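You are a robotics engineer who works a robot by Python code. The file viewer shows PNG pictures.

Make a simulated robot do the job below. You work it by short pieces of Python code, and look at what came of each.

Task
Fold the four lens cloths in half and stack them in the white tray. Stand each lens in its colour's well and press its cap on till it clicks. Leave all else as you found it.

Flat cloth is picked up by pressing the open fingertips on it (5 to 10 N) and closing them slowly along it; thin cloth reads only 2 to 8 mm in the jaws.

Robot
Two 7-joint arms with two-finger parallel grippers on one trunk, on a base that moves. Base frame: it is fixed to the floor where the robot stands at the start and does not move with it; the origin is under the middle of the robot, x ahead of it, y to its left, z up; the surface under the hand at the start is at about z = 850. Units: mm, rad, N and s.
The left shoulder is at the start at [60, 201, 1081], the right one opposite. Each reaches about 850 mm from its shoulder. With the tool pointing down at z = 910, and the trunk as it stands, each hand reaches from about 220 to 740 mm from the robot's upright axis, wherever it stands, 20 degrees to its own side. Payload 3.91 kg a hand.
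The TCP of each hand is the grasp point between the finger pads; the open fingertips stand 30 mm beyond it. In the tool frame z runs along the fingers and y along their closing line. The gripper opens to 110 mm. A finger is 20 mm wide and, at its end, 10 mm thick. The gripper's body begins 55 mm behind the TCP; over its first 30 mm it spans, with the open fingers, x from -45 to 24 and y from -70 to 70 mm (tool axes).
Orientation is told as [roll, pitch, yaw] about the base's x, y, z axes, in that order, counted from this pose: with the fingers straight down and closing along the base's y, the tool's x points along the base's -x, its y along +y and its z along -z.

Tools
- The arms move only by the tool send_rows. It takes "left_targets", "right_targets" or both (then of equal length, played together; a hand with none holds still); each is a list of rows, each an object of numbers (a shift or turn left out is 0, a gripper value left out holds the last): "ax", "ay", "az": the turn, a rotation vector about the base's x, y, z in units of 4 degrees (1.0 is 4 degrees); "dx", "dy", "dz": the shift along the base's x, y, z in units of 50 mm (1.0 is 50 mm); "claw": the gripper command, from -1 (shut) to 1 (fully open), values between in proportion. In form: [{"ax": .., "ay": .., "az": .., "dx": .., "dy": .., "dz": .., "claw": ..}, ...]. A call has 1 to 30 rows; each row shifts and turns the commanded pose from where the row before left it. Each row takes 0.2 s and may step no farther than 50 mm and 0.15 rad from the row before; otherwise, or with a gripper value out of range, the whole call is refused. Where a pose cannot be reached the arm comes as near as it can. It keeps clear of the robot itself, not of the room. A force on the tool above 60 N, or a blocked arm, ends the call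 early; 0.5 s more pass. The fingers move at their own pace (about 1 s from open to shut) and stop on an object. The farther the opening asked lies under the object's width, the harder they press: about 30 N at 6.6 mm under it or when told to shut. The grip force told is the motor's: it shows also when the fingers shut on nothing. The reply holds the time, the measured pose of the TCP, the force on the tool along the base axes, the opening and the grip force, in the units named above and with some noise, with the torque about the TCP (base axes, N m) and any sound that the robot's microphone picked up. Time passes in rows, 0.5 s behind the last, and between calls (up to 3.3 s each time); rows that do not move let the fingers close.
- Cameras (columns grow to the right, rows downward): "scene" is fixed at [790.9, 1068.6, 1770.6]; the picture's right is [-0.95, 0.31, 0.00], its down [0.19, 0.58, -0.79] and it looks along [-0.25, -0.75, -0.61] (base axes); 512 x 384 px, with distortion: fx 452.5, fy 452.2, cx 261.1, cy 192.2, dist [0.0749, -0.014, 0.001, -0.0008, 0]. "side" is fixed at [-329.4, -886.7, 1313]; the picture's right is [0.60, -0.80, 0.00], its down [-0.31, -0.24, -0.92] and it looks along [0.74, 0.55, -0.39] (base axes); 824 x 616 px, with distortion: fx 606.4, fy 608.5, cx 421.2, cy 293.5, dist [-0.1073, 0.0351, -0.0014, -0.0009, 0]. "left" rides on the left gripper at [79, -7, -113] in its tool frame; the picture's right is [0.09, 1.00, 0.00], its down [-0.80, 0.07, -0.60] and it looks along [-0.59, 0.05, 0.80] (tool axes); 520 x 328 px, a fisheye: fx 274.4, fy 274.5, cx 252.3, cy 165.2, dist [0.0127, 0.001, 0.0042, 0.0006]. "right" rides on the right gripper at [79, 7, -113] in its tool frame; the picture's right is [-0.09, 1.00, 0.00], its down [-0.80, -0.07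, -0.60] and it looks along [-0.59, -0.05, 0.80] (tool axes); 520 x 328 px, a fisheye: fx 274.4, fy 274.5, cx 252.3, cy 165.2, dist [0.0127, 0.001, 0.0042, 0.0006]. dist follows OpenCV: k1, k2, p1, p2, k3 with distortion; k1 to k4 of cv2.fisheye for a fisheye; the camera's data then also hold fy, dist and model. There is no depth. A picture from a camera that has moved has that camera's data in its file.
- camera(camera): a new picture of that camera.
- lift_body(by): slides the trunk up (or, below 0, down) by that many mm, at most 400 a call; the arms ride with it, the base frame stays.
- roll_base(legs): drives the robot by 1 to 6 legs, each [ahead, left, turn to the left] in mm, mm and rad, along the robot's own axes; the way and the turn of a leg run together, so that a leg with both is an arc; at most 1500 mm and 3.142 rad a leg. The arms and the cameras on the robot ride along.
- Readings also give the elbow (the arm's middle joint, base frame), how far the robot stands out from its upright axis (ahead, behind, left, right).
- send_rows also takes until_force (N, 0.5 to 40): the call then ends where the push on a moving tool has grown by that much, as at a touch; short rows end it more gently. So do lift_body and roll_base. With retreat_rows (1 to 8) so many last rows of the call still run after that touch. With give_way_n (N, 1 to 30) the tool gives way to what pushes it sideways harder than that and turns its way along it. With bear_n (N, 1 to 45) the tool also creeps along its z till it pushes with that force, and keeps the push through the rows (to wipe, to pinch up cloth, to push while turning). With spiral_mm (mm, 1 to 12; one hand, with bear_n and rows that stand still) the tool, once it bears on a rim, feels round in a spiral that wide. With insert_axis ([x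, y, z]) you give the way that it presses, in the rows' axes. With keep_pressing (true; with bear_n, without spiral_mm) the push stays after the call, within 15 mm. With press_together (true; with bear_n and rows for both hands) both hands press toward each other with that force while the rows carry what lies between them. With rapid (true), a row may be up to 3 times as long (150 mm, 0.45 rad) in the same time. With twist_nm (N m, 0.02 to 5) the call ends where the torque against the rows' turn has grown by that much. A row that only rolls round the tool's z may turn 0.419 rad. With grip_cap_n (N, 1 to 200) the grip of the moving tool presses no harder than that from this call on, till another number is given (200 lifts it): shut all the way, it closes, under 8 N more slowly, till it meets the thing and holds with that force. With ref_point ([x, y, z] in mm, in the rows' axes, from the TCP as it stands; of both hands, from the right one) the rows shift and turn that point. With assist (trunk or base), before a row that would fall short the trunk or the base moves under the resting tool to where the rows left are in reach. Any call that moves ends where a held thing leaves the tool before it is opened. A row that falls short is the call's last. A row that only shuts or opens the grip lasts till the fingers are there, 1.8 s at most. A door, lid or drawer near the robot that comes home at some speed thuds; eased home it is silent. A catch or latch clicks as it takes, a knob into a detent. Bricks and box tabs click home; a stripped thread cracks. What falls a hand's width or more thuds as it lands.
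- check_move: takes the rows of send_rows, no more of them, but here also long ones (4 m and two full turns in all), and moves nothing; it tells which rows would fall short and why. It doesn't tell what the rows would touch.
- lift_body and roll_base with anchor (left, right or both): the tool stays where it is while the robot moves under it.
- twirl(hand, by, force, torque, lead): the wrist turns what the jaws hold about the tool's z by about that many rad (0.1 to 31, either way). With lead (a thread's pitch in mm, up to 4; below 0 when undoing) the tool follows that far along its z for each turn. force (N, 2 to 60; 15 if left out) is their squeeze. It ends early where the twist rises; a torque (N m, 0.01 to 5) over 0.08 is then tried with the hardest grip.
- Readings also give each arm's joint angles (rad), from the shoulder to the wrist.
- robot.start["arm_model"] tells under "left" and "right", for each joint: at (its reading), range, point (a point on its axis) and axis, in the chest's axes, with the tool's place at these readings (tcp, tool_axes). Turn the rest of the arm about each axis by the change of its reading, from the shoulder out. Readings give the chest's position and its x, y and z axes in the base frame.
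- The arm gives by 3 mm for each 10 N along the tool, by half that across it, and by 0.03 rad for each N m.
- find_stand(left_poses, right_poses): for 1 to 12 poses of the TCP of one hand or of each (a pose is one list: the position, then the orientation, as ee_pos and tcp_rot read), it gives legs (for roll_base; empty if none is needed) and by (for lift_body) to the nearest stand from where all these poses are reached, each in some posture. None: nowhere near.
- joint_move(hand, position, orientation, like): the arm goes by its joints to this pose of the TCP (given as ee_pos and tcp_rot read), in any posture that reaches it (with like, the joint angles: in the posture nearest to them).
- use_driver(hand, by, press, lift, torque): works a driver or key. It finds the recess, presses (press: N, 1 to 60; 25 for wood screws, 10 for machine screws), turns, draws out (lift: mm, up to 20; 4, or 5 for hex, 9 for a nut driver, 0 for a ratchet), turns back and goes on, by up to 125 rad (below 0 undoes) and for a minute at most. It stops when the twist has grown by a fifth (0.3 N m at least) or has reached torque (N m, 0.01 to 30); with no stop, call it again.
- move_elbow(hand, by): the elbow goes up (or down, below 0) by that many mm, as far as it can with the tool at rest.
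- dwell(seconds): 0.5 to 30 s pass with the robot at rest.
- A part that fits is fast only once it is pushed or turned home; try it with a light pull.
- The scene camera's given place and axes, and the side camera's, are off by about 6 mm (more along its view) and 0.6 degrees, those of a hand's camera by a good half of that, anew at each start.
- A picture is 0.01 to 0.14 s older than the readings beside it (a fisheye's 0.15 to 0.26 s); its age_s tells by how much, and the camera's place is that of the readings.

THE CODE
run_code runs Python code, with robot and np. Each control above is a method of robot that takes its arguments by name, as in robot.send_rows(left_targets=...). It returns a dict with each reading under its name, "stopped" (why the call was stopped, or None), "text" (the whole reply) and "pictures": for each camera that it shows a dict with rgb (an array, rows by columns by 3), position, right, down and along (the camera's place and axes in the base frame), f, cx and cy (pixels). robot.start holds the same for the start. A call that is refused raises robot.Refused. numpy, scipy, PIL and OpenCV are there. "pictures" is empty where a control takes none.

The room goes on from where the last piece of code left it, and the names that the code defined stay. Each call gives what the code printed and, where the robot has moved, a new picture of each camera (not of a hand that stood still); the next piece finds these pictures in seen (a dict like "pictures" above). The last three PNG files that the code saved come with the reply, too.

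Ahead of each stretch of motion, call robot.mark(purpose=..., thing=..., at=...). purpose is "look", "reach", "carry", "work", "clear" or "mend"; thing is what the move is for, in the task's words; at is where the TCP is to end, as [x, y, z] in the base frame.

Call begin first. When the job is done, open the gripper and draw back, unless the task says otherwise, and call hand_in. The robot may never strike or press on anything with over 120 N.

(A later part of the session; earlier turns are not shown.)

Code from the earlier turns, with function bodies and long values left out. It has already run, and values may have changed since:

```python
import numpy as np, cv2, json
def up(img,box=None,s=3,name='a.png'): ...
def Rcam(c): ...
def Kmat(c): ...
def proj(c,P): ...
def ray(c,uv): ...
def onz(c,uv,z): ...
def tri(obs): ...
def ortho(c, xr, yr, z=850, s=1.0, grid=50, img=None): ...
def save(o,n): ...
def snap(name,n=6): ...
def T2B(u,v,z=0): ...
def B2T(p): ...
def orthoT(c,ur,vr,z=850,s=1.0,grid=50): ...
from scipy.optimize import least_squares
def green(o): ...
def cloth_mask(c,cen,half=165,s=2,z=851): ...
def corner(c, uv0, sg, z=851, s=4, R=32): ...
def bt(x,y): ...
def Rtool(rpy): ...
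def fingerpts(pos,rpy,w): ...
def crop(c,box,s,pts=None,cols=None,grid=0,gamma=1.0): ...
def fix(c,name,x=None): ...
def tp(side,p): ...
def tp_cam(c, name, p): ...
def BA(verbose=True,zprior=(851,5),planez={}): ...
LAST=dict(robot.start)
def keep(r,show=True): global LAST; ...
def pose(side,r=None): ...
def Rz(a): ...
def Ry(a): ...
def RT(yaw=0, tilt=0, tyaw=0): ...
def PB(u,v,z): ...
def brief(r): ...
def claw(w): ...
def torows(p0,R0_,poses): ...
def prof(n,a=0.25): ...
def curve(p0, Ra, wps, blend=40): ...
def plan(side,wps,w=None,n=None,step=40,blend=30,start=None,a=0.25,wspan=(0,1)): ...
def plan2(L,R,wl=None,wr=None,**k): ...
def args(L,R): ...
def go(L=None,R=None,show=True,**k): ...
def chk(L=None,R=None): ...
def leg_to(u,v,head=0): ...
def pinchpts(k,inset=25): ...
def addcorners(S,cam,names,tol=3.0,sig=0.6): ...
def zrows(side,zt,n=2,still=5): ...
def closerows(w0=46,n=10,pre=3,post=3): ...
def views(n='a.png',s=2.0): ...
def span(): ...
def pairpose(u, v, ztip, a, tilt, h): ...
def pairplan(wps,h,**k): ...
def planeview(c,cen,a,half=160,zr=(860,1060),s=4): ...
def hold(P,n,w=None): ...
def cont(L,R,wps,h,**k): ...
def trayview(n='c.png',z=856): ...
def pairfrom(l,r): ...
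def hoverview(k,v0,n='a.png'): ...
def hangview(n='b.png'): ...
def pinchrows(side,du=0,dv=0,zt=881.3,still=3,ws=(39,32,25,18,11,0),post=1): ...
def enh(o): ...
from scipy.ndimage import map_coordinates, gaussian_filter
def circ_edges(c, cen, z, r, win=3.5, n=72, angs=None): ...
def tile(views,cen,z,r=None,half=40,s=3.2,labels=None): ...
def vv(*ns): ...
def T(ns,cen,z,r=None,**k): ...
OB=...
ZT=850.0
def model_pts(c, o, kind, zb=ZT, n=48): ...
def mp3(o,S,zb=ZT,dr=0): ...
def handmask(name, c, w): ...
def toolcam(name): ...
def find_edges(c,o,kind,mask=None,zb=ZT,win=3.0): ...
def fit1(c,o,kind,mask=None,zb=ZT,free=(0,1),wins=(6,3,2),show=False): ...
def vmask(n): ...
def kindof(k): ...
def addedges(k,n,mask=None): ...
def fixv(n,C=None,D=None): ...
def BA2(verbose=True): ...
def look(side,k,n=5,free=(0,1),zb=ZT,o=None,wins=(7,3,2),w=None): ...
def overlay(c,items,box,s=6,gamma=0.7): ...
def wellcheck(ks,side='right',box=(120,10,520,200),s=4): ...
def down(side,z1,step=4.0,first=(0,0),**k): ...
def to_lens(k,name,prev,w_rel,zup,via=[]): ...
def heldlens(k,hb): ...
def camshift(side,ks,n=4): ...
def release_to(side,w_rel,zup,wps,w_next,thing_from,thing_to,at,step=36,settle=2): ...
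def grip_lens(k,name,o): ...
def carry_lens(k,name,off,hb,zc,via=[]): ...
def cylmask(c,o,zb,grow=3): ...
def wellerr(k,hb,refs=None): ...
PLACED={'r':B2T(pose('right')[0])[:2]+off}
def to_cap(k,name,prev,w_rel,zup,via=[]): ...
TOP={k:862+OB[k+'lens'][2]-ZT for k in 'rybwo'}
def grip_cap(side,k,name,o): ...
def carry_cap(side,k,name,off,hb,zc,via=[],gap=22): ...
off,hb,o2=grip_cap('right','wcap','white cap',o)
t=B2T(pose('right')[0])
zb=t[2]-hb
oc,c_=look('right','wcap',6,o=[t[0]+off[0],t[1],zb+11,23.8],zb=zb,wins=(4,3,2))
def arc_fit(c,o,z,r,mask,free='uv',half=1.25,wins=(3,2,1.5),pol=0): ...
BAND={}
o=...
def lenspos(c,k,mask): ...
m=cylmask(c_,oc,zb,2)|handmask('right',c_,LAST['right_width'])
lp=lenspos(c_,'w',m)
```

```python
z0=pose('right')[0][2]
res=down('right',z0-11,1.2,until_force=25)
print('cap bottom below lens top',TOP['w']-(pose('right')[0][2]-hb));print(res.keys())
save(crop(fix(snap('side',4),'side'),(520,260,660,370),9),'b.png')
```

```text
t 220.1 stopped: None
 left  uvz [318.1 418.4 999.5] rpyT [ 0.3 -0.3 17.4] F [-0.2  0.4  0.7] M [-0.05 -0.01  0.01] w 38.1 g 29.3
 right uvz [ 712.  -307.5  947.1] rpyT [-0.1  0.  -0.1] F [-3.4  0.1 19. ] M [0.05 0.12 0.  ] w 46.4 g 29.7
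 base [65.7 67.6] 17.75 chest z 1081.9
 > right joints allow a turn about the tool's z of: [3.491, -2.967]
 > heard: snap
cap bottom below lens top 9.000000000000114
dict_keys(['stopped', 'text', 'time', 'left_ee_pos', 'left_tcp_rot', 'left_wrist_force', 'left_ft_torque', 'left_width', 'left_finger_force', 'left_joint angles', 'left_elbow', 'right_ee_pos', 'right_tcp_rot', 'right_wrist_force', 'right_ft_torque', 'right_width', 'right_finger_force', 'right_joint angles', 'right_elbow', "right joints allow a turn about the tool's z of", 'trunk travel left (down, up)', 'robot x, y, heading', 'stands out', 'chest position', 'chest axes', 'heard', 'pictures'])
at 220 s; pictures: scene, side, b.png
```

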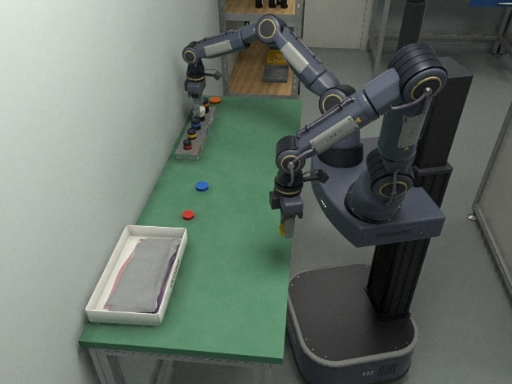

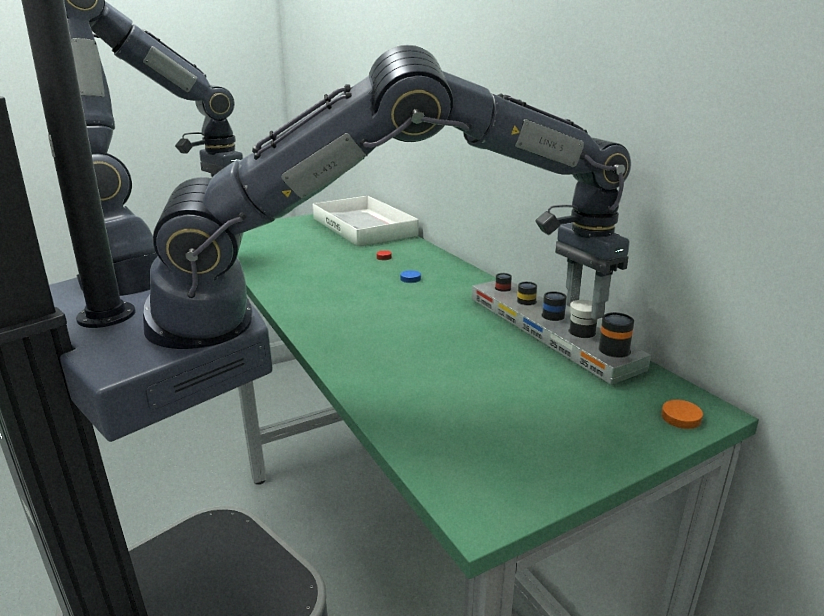

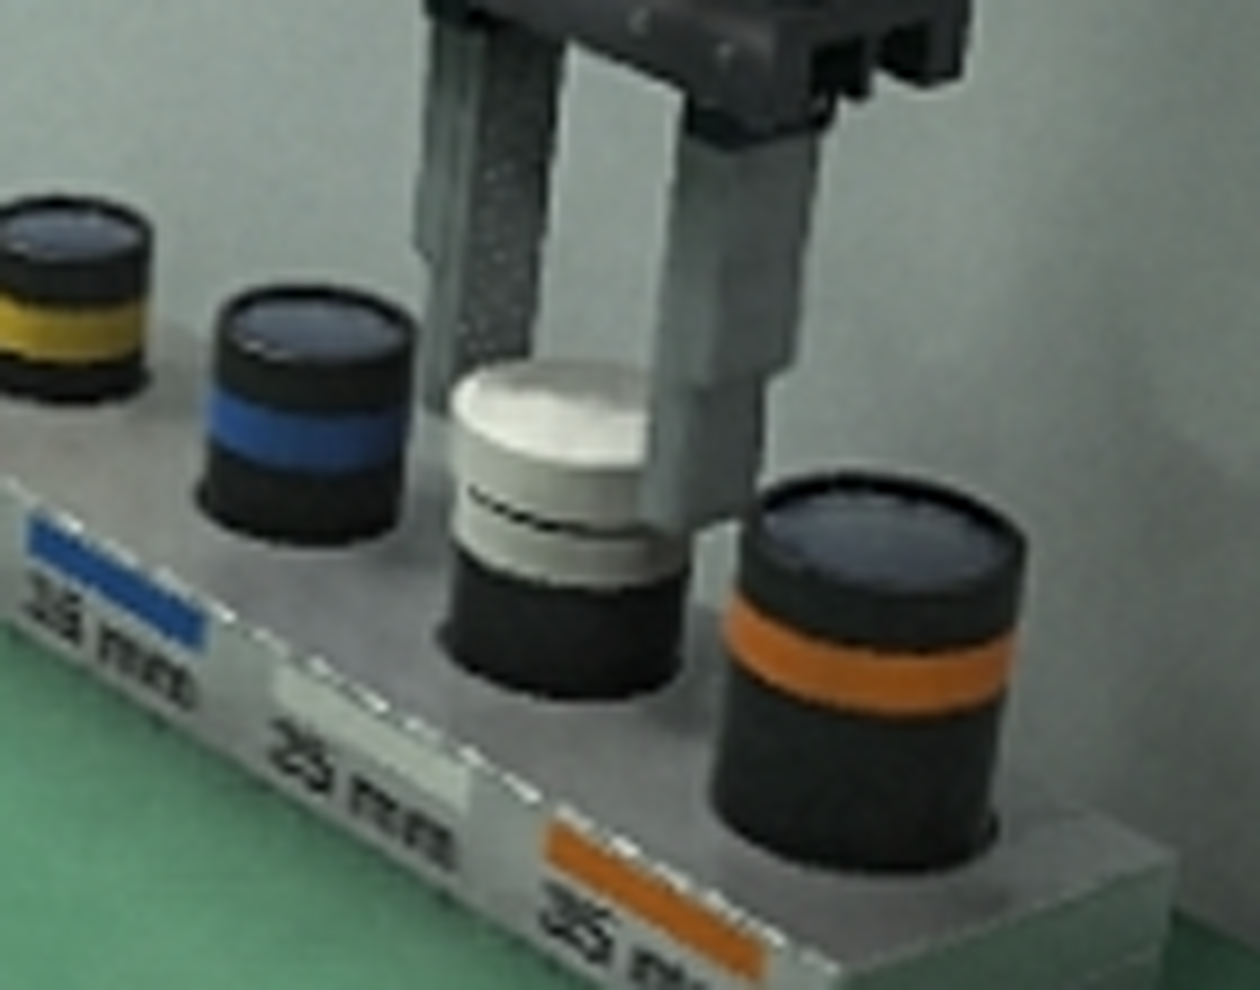

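```python
def rowsz(side,dzs,**k): return keep(robot.send_rows(**{side+'_targets':[dict(dz=float(d/50)) for d in dzs]},**k))
res=rowsz('right',[5,5,3.5,0,0,0])
print('cap bottom below old lens top',TOP['w']-(pose('right')[0][2]-hb))
save(crop(fix(snap('side',4),'side'),(520,260,660,370),9),'b.png')
```

```text
t 221.4 stopped: None
 left  uvz [ 319.2  417.4 1000.1] rpyT [ 0.4 -0.3 17.4] F [-0.2  0.2  0.6] M [-0.03 -0.03  0.01] w 38.1 g 30.0
 right uvz [ 711.7 -307.3  950.1] rpyT [ 0.   0.3 -0.1] F [ 0.   0.  -2.1] M [-0.01  0.02  0.  ] w 46.4 g 29.6
 base [65.7 67.6] 17.75 chest z 1081.7
 > right joints allow a turn about the tool's z of: [3.491, -2.967]
cap bottom below old lens top 6.000000000000114
at 221 s; pictures: scene, right, side, b.png
```

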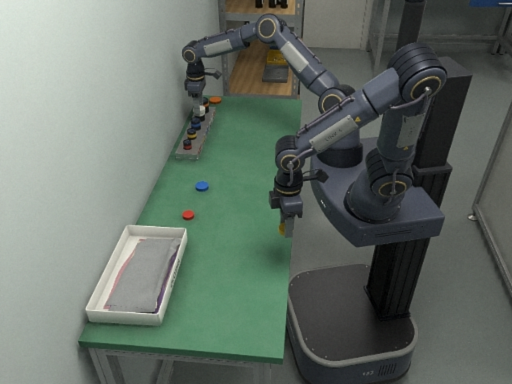

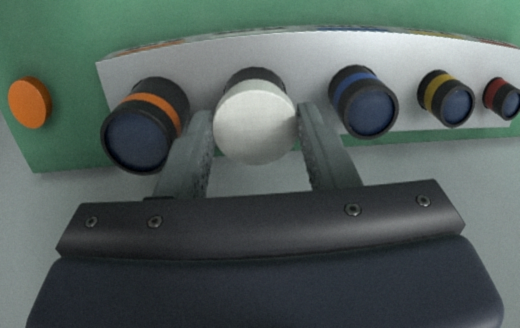

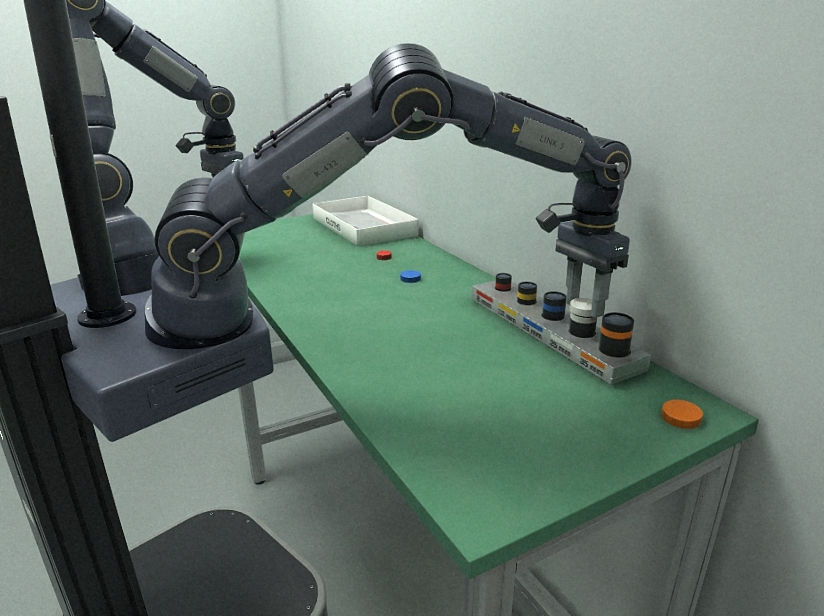

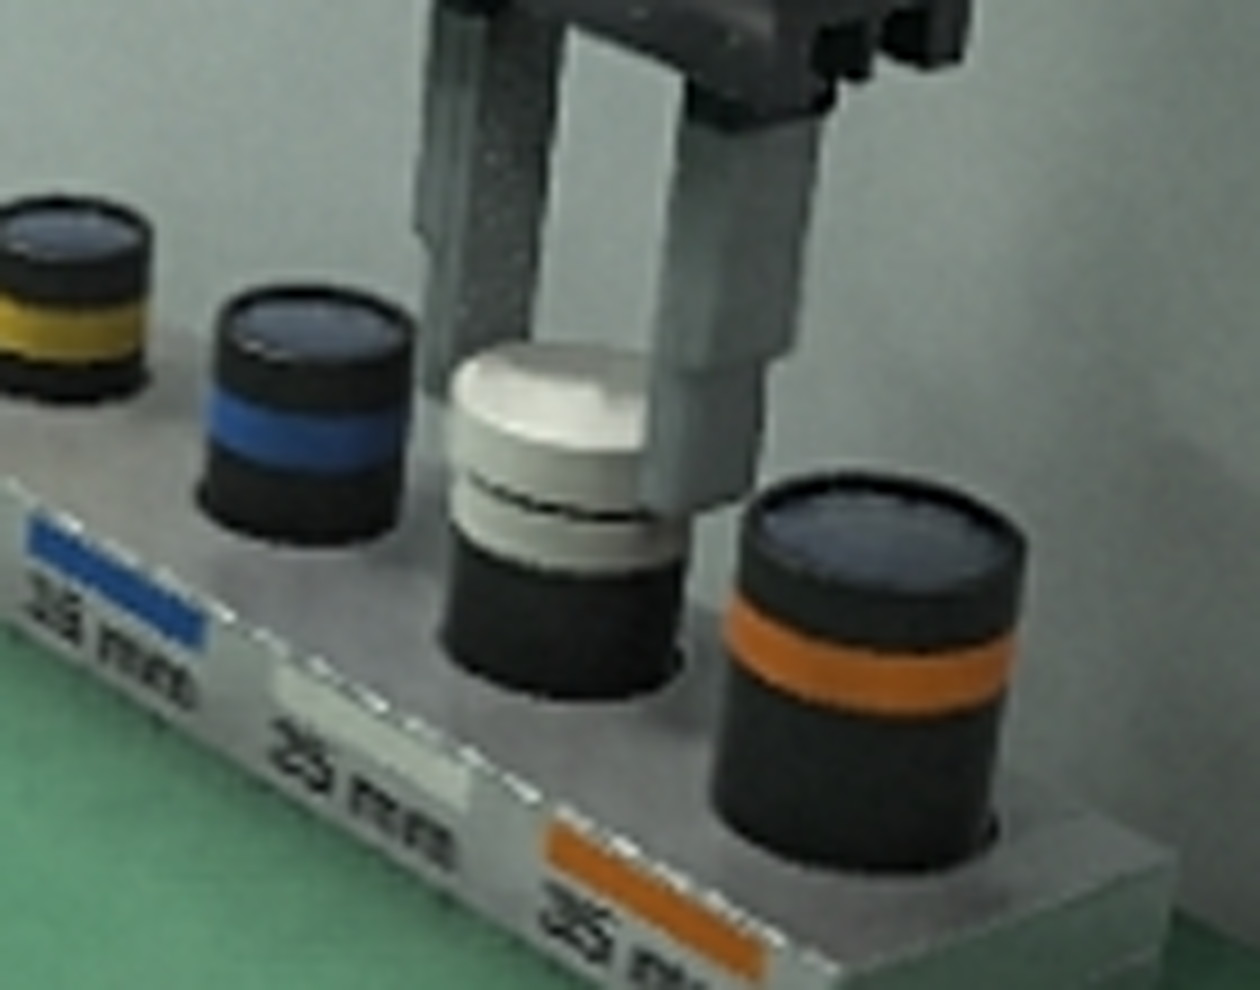

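```python
res=rowsz('right',[-2,-2])
res=to_cap('bcap','blue cap','white cap',55,978,via=[(PB(650,-150,970),RT(0))])
o,c_=look('right','bcap',free=(0,1))
assert np.abs(o[:2]-OB['bcap'][:2]).max()<3
off,hb,o2=grip_cap('right','bcap','blue cap',o)
assert LAST['right_width']>39 and np.abs(off).max()<3
res=carry_cap('right','bcap','blue cap',off,hb,948,via=[(650,-20)])
def capalign(side,k):
    t=B2T(pose(side)[0]);zb=t[2]-hb
    oc,c_=look(side,k+'cap',6,o=[t[0]+off[0],t[1],zb+11,OB[k+'cap'][3]],zb=zb,wins=(4,3,2))
    m=cylmask(c_,oc,zb,2)|handmask(side,c_,LAST[side+'_width'])
    lp=lenspos(c_,k,m);e=lp-oc[:2];print('lens',lp.round(2),'placed at',PLACED[k].round(2),'move',e.round(2))
    r=OB[k+'lens'][3]+0.3
    save(overlay(c_,[(oc,'cap',zb),([*lp,862+BAND[k][0],r],'well',ZT),([*lp,862+BAND[k][1],r],'well',ZT)],(170,20,340,190),6),'a.png');return lp,e
lp,e=capalign('right','b')
```

```text
t 222.0 stopped: None
 left  uvz [ 319.2  417.4 1000. ] rpyT [ 0.4 -0.3 17.4] F [-0.1  0.2  0.4] M [-0.01  0.01  0.  ] w 38.1 g 29.9
 right uvz [ 711.8 -307.2  947.3] rpyT [ 0.   0.3 -0.1] F [-0.4  0.1 -0.5] M [-0.01  0.02  0.  ] w 46.4 g 29.7
 base [65.7 67.6] 17.75 chest z 1081.8
 > right joints allow a turn about the tool's z of: [3.491, -2.967]
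t 226.9 stopped: None
 left  uvz [318.9 418.5 999.6] rpyT [ 0.3 -0.3 17.4] F [-0.2  0.5  0.5] M [-0.07 -0.02  0.01] w 38.1 g 29.9
 right uvz [615.8 108.2 908.1] rpyT [-0.  -0.1 -0. ] F [-0.2 -0.1  0. ] M [ 0.01 -0.02  0.  ] w 59.4 g 0.0
 base [65.7 67.6] 17.75 chest z 1081.8
 > right joints allow a turn about the tool's z of: [3.142, -4.189]
bcap seen at [617.  105.9 861.2  21.6] from TCP [ 1.2 -2.3] 61 0.19
t 229.3 stopped: None
 left  uvz [318.9 418.5 999.6] rpyT [ 0.3 -0.3 17.4] F [-0.2  0.2  0.4] M [-0.03 -0.03  0.01] w 38.1 g 29.8
 right uvz [616.6 105.8 882.6] rpyT [-0.2  0.1 -0. ] F [ 0.1  0.  -0.1] M [-0.01  0.01 -0.01] w 42.7 g 30.3
 base [65.7 67.6] 17.75 chest z 1081.8
 > right joints allow a turn about the tool's z of: [3.142, -4.189]
bcap seen at [617.1 105.7 861.2  21.6] from TCP [ 0.5 -0.2] 47 0.41
t 233.2 stopped: None
 left  uvz [319.2 417.6 999.8] rpyT [ 0.4 -0.3 17.4] F [-0.2  0.2  0.5] M [-0.05 -0.02  0.  ] w 38.1 g 30.5
 right uvz [ 711.8 -236.9  971.8] rpyT [ 0.  -0.3 -0. ] F [-0.2 -0.2 -0.2] M [ 0.03 -0.03  0.  ] w 42.7 g 29.8
 base [65.7 67.6] 17.75 chest z 1081.1
 > right joints allow a turn about the tool's z of: [3.665, -3.142]
bcap seen at [ 712.4 -237.   950.2   21.6] from TCP [ 0.7 -0.1] 47 0.3
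band low [ 710.86 -236.35] (29, 0.17)
band up [ 710.85 -236.48] (31, 0.1)
well [ 710.89 -235.51] (28, 0.08)
lens [ 710.85 -236.42] placed at [ 711.9 -235.9] move [-1.58  0.59]
at 233 s; pictures: scene, right, side, a.png
```

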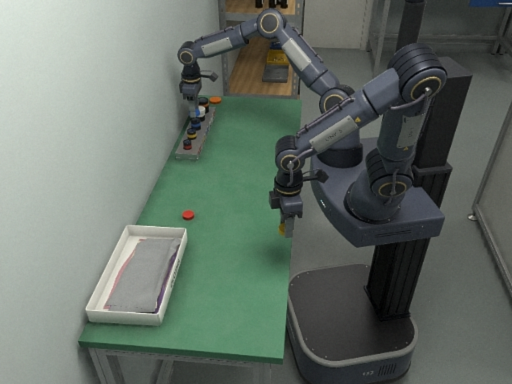

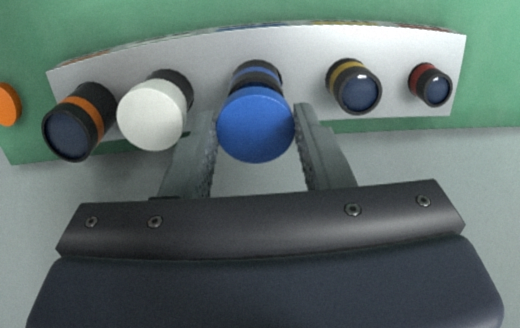

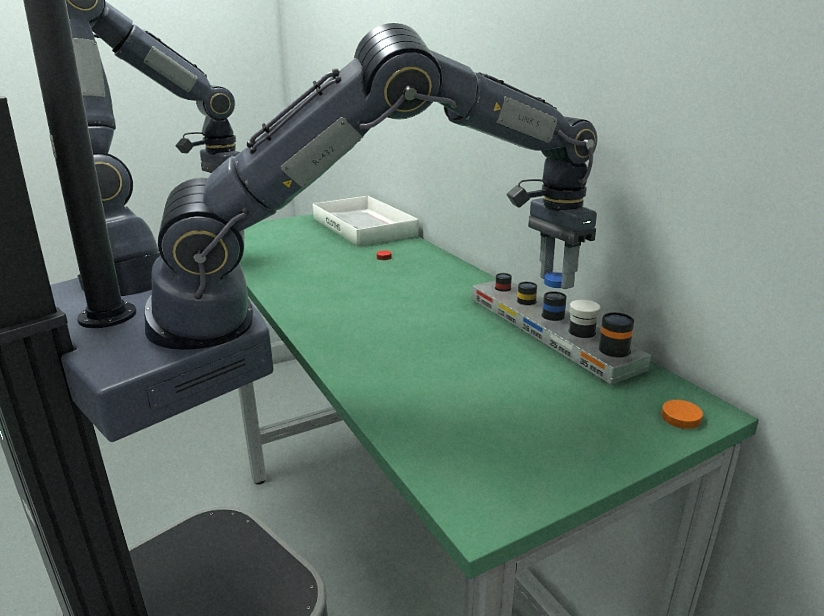

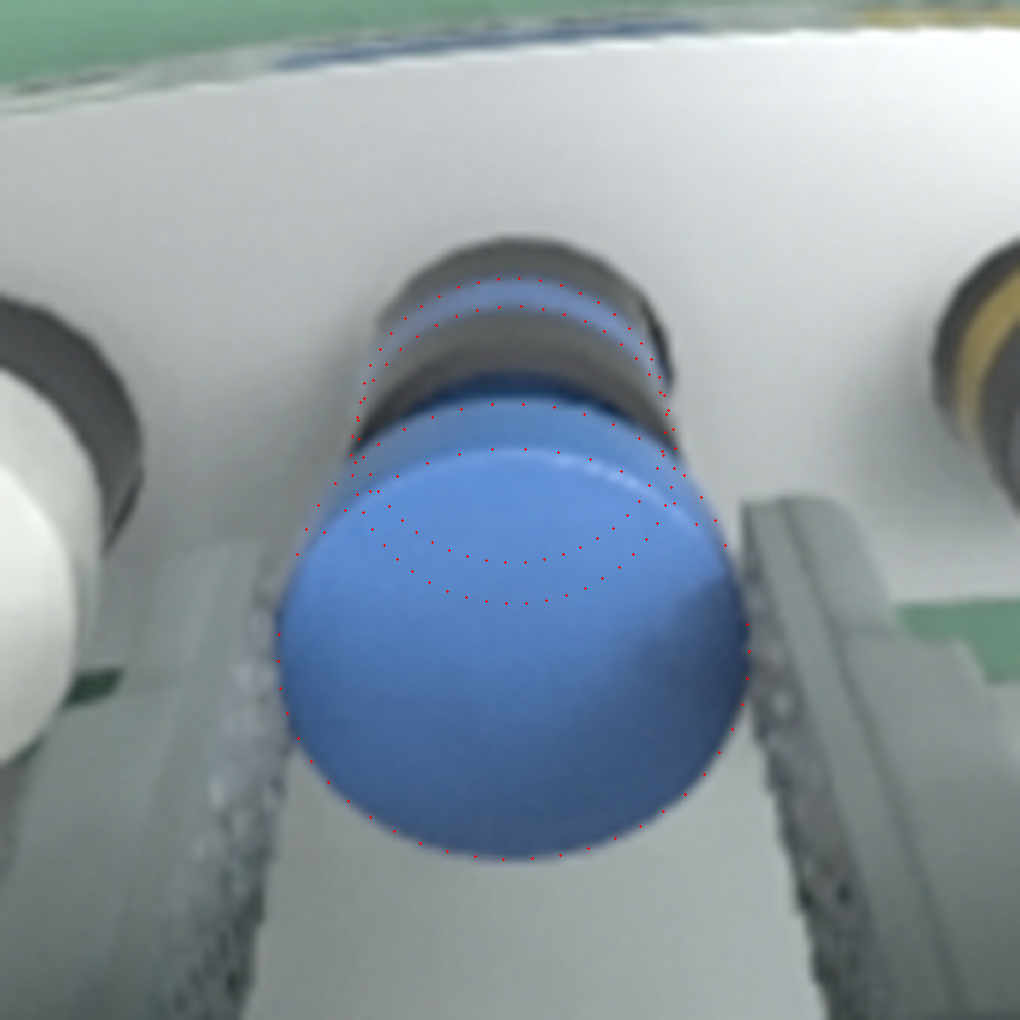

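```python
def depth(side,k): return TOP[k]-(pose(side)[0][2]-hb)
def press_cap(side,k,name,lp,e):
    robot.mark(purpose='work',thing=name,at=PB(*lp,TOP[k]-9+hb).tolist())
    r=down(side,TOP[k]+hb-11,3.5,first=tuple(e),until_force=5);d=depth(side,k);print('depth',round(d,1));heard=r.get('heard')
    if d<5.5: print('on the rim');return False
    z0=pose(side)[0][2];r=down(side,z0-11,1.4,until_force=25);heard=heard or r.get('heard');zs=pose(side)[0][2];print('depth',round(depth(side,k),1),'heard',heard)
    if not heard: return False
    upz=(3.8 if r['stopped'] else zs-(z0-11)+3.8)
    r=rowsz(side,[upz/3]*3+[0,0,0]);print('lifted by',round(pose(side)[0][2]-zs,1),'Fz',r[side+'_wrist_force'][2])
    global ZS;ZS=zs
    return True
f0=LAST['right_wrist_force'][2]
ok=press_cap('right','b','blue cap',lp,e+[0.3,0]);print(ok,'Fz before',f0)
save(crop(fix(snap('side',4),'side'),(490,255,630,365),9),'b.png')
```

```text
t 235.5 stopped: None
 left  uvz [319.  417.7 999.9] rpyT [ 0.3 -0.3 17.4] F [-0.2  0.4  0.5] M [-0.05 -0.    0.01] w 38.1 g 30.1
 right uvz [ 710.6 -236.2  941.7] rpyT [ 0.  -0.3 -0. ] F [-0.6  0.1  4.6] M [-0.06  0.08  0.  ] w 42.7 g 30.2
 base [65.7 67.6] 17.75 chest z 1081.2
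 > right joints allow a turn about the tool's z of: [3.665, -3.316]
depth 8.8
t 237.5 stopped: None
 left  uvz [318.5 418.4 999.4] rpyT [ 0.3 -0.3 17.4] F [-0.   0.3  0.5] M [-0.04  0.    0.01] w 38.1 g 29.7
 right uvz [ 711.2 -236.   938.7] rpyT [-0.1 -0.7  0.1] F [-1.5 -0.4 19. ] M [-0.01 -0.01  0.05] w 42.7 g 30.1
 base [65.7 67.6] 17.75 chest z 1081.2
 > right joints allow a turn about the tool's z of: [3.665, -3.316]
 > heard: snap
depth 11.8 heard snap
t 238.8 stopped: None
 left  uvz [ 319.3  417.6 1000.1] rpyT [ 0.4 -0.3 17.4] F [ 0.  -0.1  0.6] M [-0.    0.01  0.01] w 38.1 g 29.7
 right uvz [ 710.3 -236.3  940.3] rpyT [ 0.  -0.3 -0. ] F [ 0.9  0.3 -1.7] M [-0.   -0.04  0.  ] w 42.7 g 29.7
 base [65.7 67.6] 17.75 chest z 1081.1
 > right joints allow a turn about the tool's z of: [3.665, -3.316]
lifted by 1.6 Fz -1.7
True Fz before -0.2
at 239 s; pictures: scene, right, side, b.png
```

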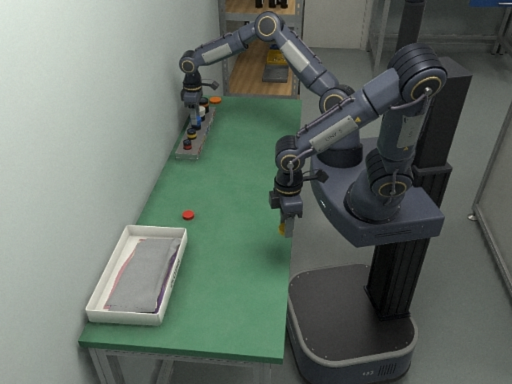

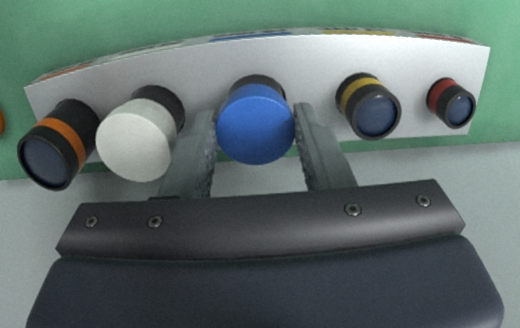

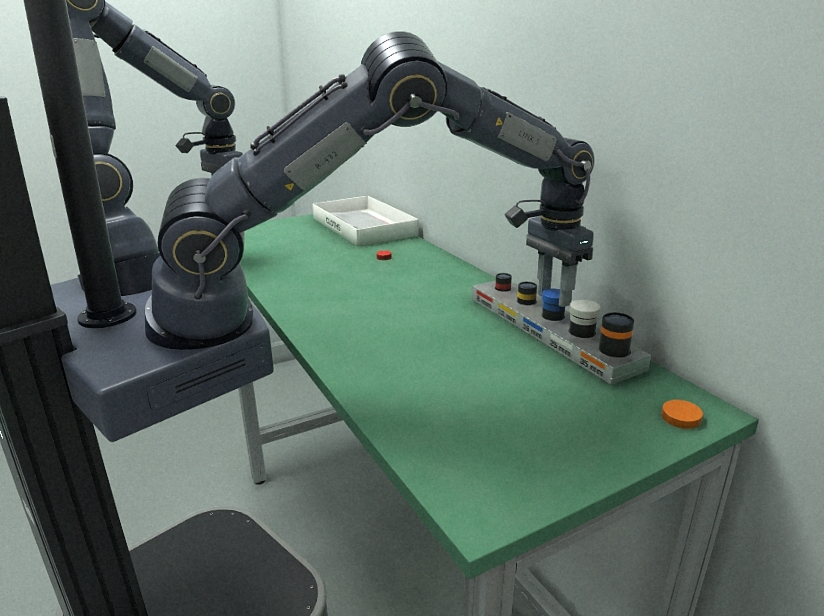

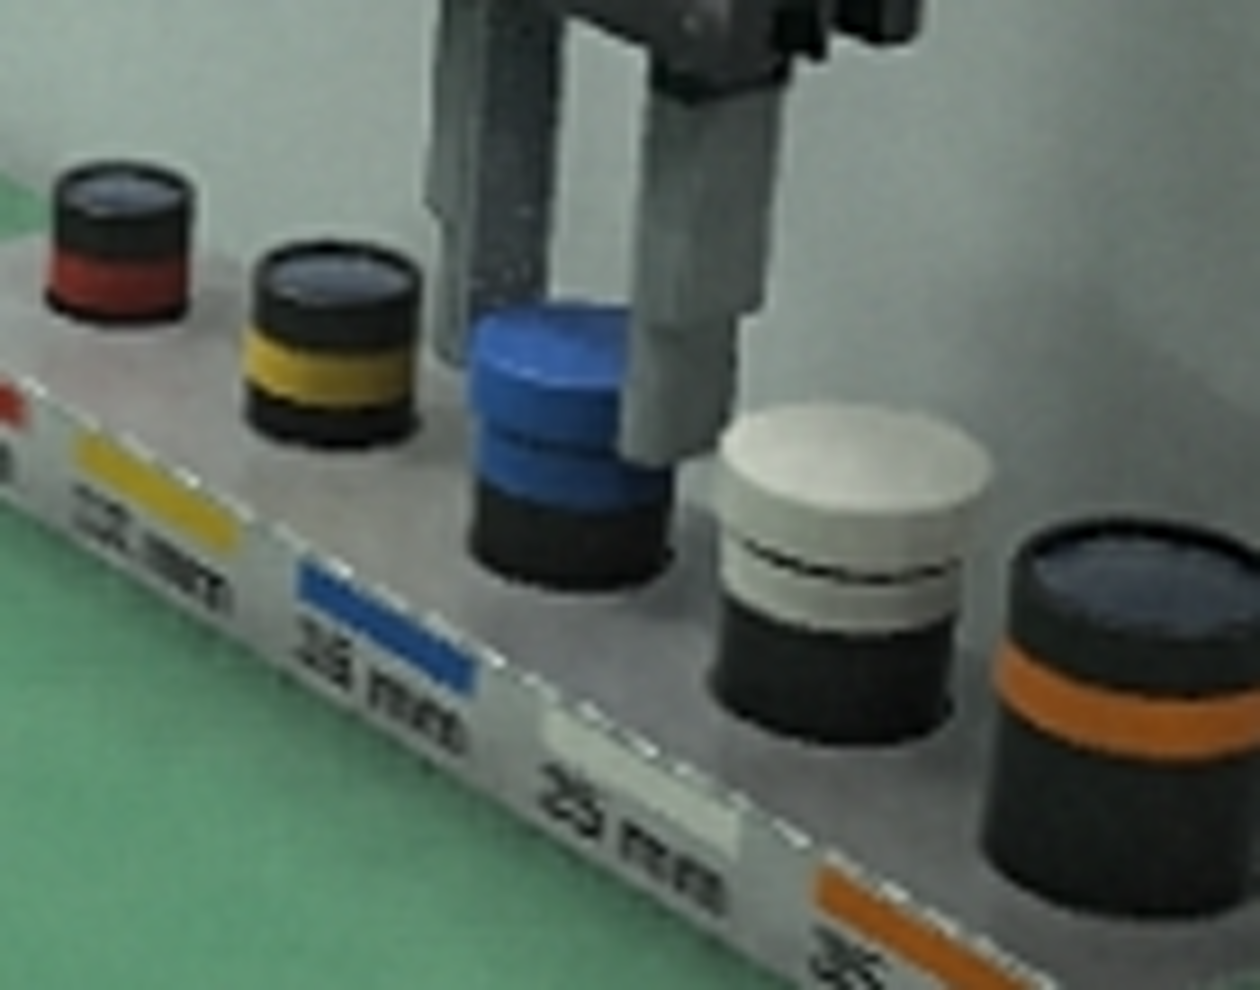

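```python
res=rowsz('right',[-1.3,-1.2])
OB['rcap'][1]-=1.5
res=to_cap('rcap','red cap','blue cap',51,972,via=[(PB(650,0,965),RT(0))])
o,c_=look('right','rcap',free=(0,1))
assert np.abs(o[:2]-OB['rcap'][:2]).max()<3
off,hb,o2=grip_cap('right','rcap','red cap',o)
assert LAST['right_width']>31 and np.abs(off).max()<3
res=carry_cap('right','rcap','red cap',off,hb,938,via=[(670,60)])
lp,e=capalign('right','r')
```

```text
t 239.5 stopped: None
 left  uvz [319.  417.7 999.9] rpyT [ 0.3 -0.3 17.4] F [-0.1 -0.1  0.8] M [0.   0.   0.01] w 38.1 g 30.5
 right uvz [ 710.5 -236.4  938.8] rpyT [ 0.  -0.3 -0. ] F [-0.4  0.2  1.7] M [ 0.   -0.03  0.01] w 42.7 g 29.2
 base [65.7 67.6] 17.75 chest z 1081.2
 > right joints allow a turn about the tool's z of: [3.665, -3.316]
t 245.4 stopped: None
 left  uvz [318.8 418.9 999.4] rpyT [ 0.3 -0.3 17.4] F [-0.1  0.2  0.3] M [-0.03 -0.    0.01] w 38.1 g 30.1
 right uvz [627.4 255.4 907.8] rpyT [ 0.   0.1 -0. ] F [-0.1 -0.2  0.1] M [ 0.02 -0.02  0.  ] w 50.5 g 0.0
 base [65.7 67.6] 17.75 chest z 1082.2
 > right joints allow a turn about the tool's z of: [2.618, -4.189]
rcap seen at [627.7 255.2 861.1  17.6] from TCP [ 0.3 -0.1] 62 0.2
t 247.9 stopped: None
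 left  uvz [318.8 418.9 999.4] rpyT [ 0.3 -0.3 17.4] F [0.1 0.  0.3] M [-0.01  0.02  0.01] w 38.1 g 30.0
 right uvz [628.  254.9 883.1] rpyT [-0.1 -0.3 -0. ] F [-0.2 -0.1 -0.1] M [ 0.02 -0.02  0.  ] w 34.6 g 30.0
 base [65.7 67.6] 17.75 chest z 1082.2
 > right joints allow a turn about the tool's z of: [2.618, -4.189]
rcap seen at [628.9 254.9 861.1  17.6] from TCP [ 0.8 -0. ] 44 0.3
t 252.4 stopped: None
 left  uvz [319.1 417.9 999.7] rpyT [ 0.3 -0.3 17.4] F [0.1 0.  0.4] M [0.01 0.01 0.  ] w 38.1 g 29.8
 right uvz [710.2 -91.2 960.1] rpyT [0.  0.2 0.1] F [-0.2 -0.1 -0.1] M [ 0.01 -0.03  0.  ] w 34.6 g 30.6
 base [65.7 67.6] 17.75 chest z 1081.6
 > right joints allow a turn about the tool's z of: [3.491, -3.491]
rcap seen at [710.8 -91.2 938.   17.6] from TCP [0.6 0. ] 44 0.19
band low [710.65 -90.63] (26, 0.09)
band up [710.34 -91.35] (31, 0.1)
well [710.52 -90.17] (29, 0.2)
lens [710.49 -90.99] placed at [710.62 -92.1 ] move [-0.27  0.19]
at 252 s; pictures: scene, right, side, a.png
```

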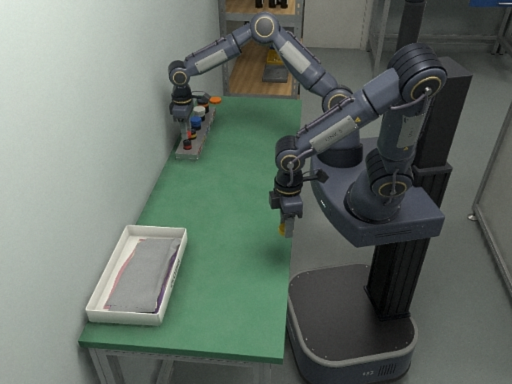

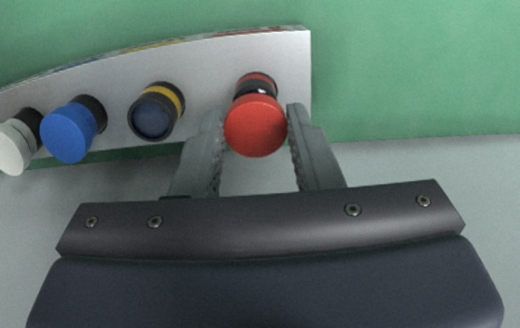

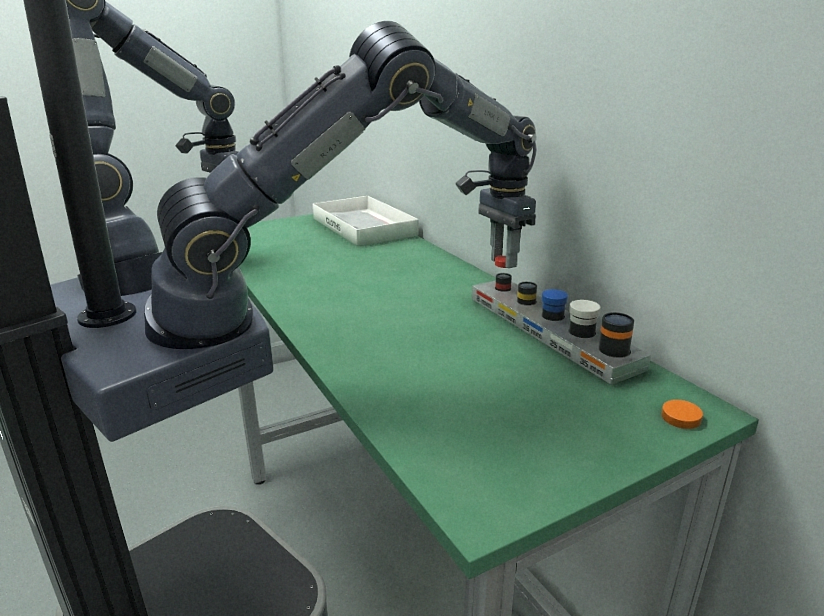

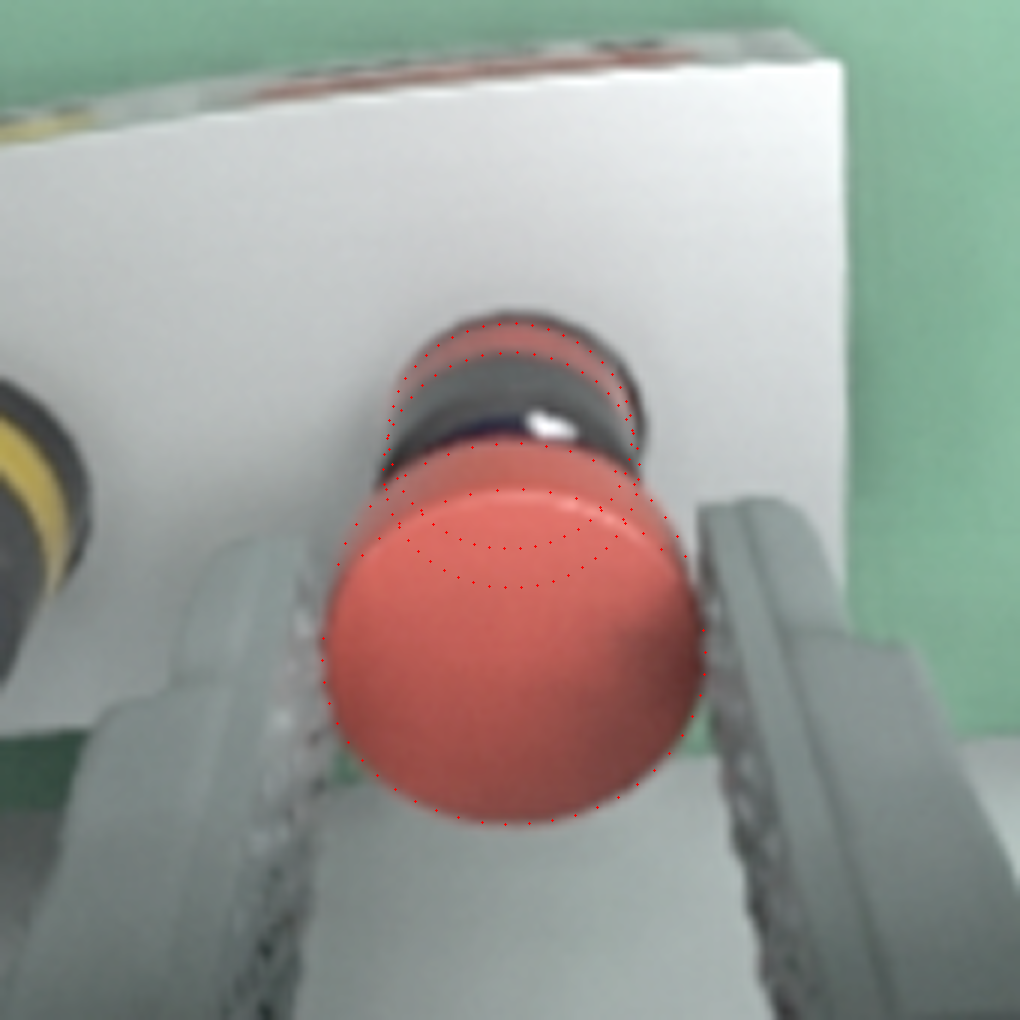

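```python
f0=LAST['right_wrist_force'][2]
ok=press_cap('right','r','red cap',lp,np.array([-0.3,-0.1]));print(ok,'Fz before',f0)
save(crop(fix(snap('side',4),'side'),(465,235,605,345),9),'b.png')
```

```text
t 255.1 stopped: stopped in row 10 (right hand): the force on the tool changed by as much as was asked; the commanded pose now lies on the row's line, as far along as the tool got
 left  uvz [319.2 418.1 999.7] rpyT [ 0.3 -0.3 17.4] F [-0.1  0.2  0.3] M [-0.03 -0.    0.01] w 38.1 g 29.8
 right uvz [709.7 -91.4 930.6] rpyT [0.  0.2 0.1] F [0.1 0.  0.7] M [-0.    0.01 -0.01] w 34.6 g 29.4
 base [65.7 67.6] 17.75 chest z 1081.5
 > right joints allow a turn about the tool's z of: [3.491, -3.491]
 > stopped in row 10 (right hand): the force on the tool changed by as much as was asked; the commanded pose now lies on the row's line, as far along as the tool got
depth 7.7
t 257.0 stopped: None
 left  uvz [318.5 418.4 999.5] rpyT [ 0.3 -0.3 17.4] F [-0.4 -0.1  0.3] M [ 0.01 -0.05  0.01] w 38.1 g 29.7
 right uvz [710.1 -91.3 928.5] rpyT [ 0.  -0.2  0.1] F [-2.  -1.4 19. ] M [-0.05 -0.01  0.03] w 34.8 g 30.7
 base [65.7 67.6] 17.75 chest z 1081.7
 > right joints allow a turn about the tool's z of: [3.491, -3.491]
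 > heard: snap
depth 9.8 heard snap
t 258.3 stopped: None
 left  uvz [319.1 417.8 999.9] rpyT [ 0.3 -0.3 17.4] F [-0.1 -0.1  0.3] M [0.02 0.01 0.01] w 38.1 g 29.9
 right uvz [709.9 -91.8 931.4] rpyT [0.  0.1 0.1] F [ 1.5 -0.1 -1.3] M [-0.01 -0.12  0.  ] w 34.6 g 29.7
 base [65.7 67.6] 17.75 chest z 1081.5
 > right joints allow a turn about the tool's z of: [3.491, -3.491]
lifted by 2.9 Fz -1.3
True Fz before -0.1
at 258 s; pictures: scene, right, side, b.png
```

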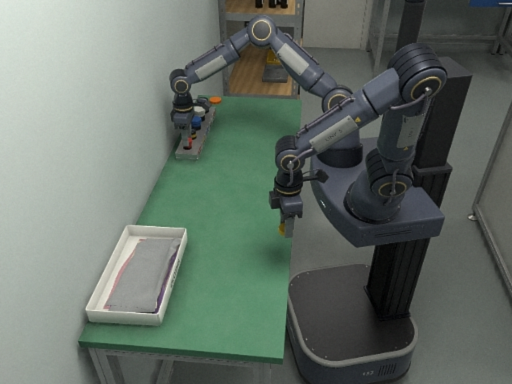

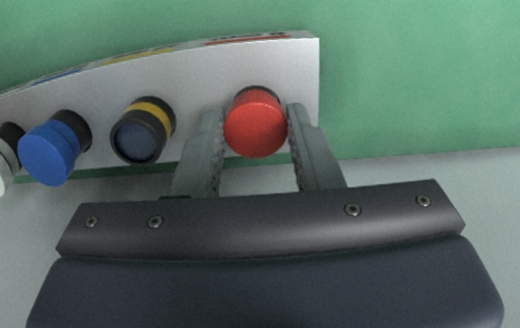

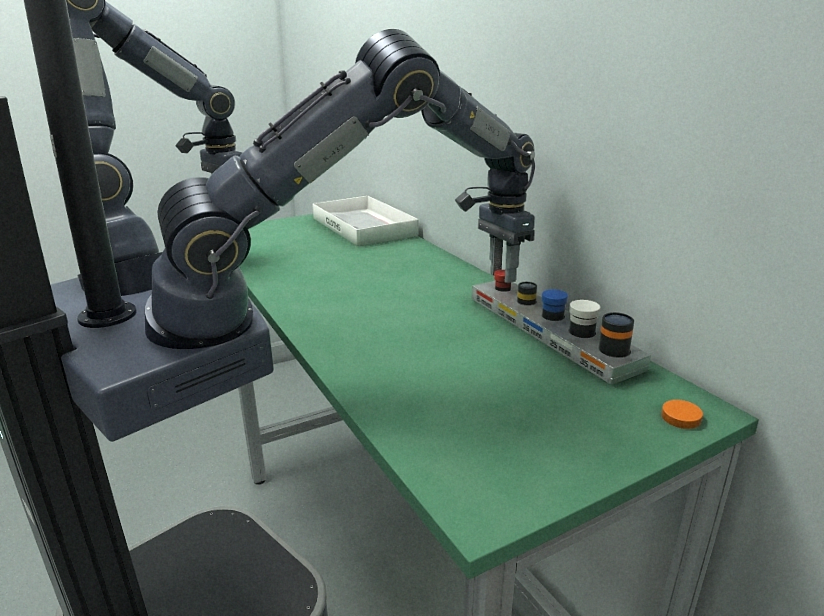

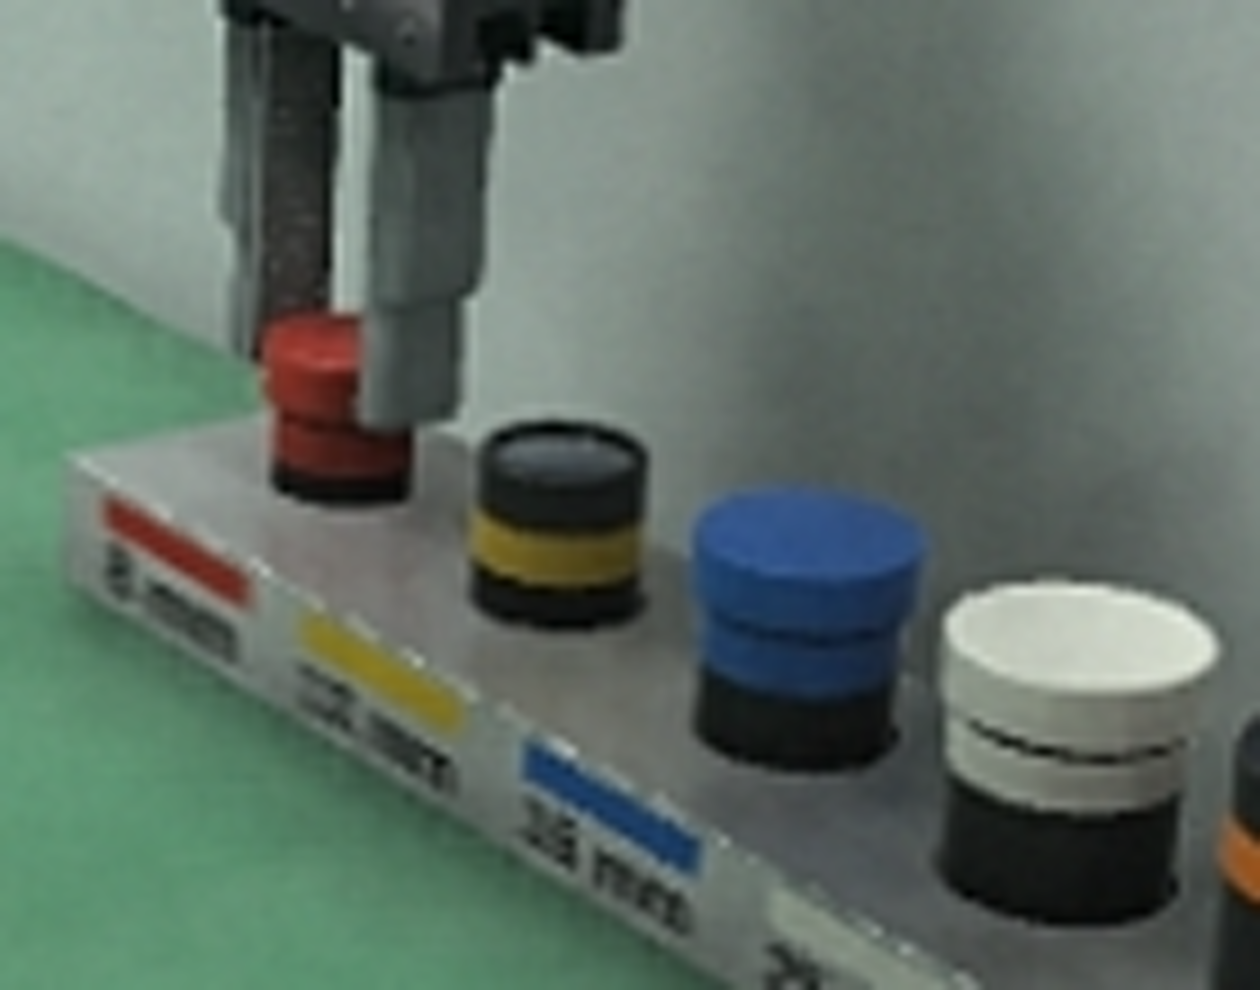

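```python
res=rowsz('right',[-1.8,-1.7],)
p,Rr_=pose('right');t=B2T(p)
robot.mark(purpose='clear',thing='red cap',at=PB(t[0],t[1],990).tolist())
go(None,[[p,Rr_,48]],show=False)
P=plan('right',[(PB(t[0],t[1],965),None),(PB(t[0]-5,t[1]+10,992),RT(10))],None,step=30,blend=12);P[3][2]=68
go(None,P,show=False)
robot.mark(purpose='reach',thing='orange cap',at=PB(691,-528,882.4).tolist())
res=keep(robot.roll_base(legs=[leg_to(62,-215,0)]))
oc_=OB['ocap'];y=PLACED['y'];hbL=882.5-ZT
Ll,Rr=plan2([(PB(690,-135,995),RT(0)),(PB(y[0],y[1],985),RT(0)),(PB(y[0],y[1],TOP['y']+22+hbL),None)],[(PB(oc_[0],oc_[1],950),RT(0)),(PB(oc_[0],oc_[1],908),None)],step=34,blend=16)
chk(Ll,Rr)
```

```text
t 259.0 stopped: None
 left  uvz [319.1 417.9 999.8] rpyT [ 0.3 -0.3 17.4] F [-0.1 -0.   0.3] M [ 0.   -0.01  0.  ] w 38.1 g 29.5
 right uvz [710.1 -91.7 928.6] rpyT [0.1 0.2 0.1] F [0.2 0.2 0.3] M [-0.01 -0.05  0.  ] w 34.6 g 30.6
 base [65.7 67.6] 17.75 chest z 1081.6
 > right joints allow a turn about the tool's z of: [3.491, -3.491]
t 263.5 stopped: None
 left  uvz [411.1  32.2 999.8] rpyT [ 0.3 -0.3 -1.2] F [0.  0.2 0.3] M [-0.03  0.01  0.01] w 38.1 g 29.9
 right uvz [ 617.6 -564.5  992.3] rpyT [ 0.1  0.3 -8.9] F [-0.3 -0.  -0.2] M [ 0.01 -0.05  0.  ] w 67.5 g 0.1
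 base [  56.3 -215.9] -1.38 chest z 1081.6
every row is in reach
at 264 s; pictures: scene, right, left, side
```

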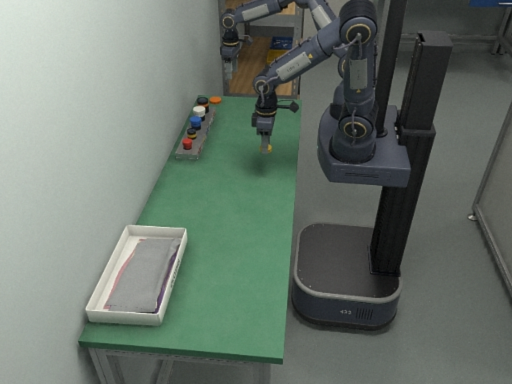

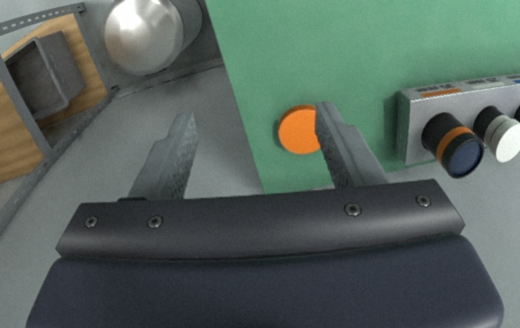

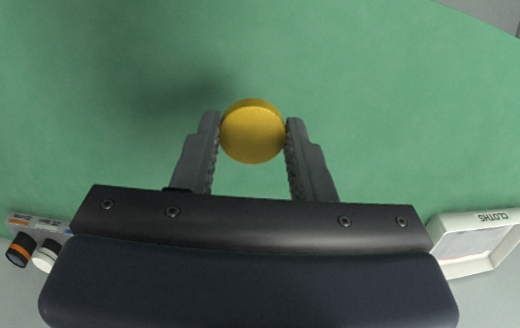

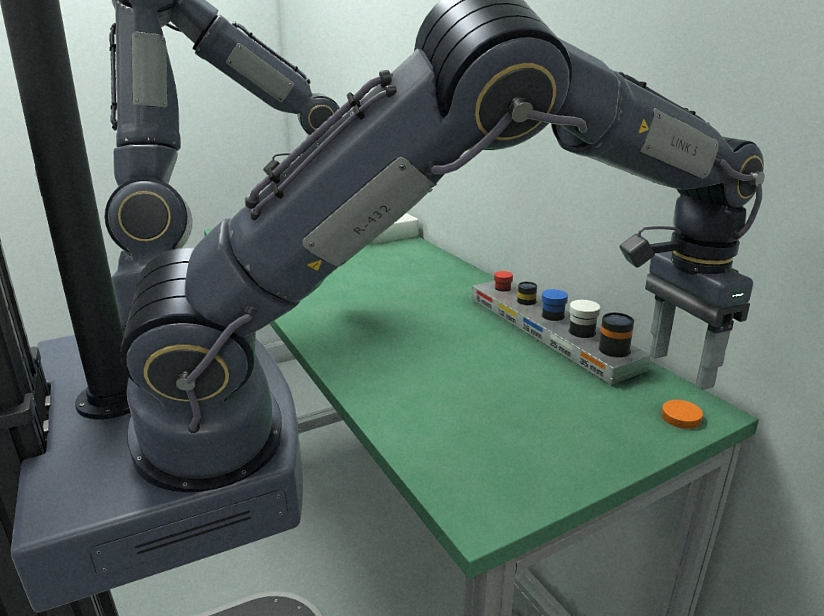

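```python
print(len(Ll),len(Rr))
print(B2T(Ll[-1][0]),Ll[-1][2],B2T(Rr[-1][0]),Rr[-1][2])
print(pose('left'),pose('right'))
```

```text
15 15
[ 710.04057211 -163.14748296  966.05763603] None [ 691.23611895 -528.32145663  908.        ] None
(array([ 388.7, -137.8,  999.8]), array([[-0.90474035,  0.42591152,  0.00665337],
       [ 0.42593414,  0.904751  ,  0.00239408],
       [-0.00499998,  0.00499992, -0.999975  ]])) (array([ 334.6, -766.9,  992.3]), array([[-0.83972522,  0.54300264, -0.00311266],
       [ 0.54298854,  0.83972861,  0.00439443],
       [ 0.00499998,  0.00199997, -0.9999855 ]]))
at 264 s; pictures: none, as the robot has not moved
```

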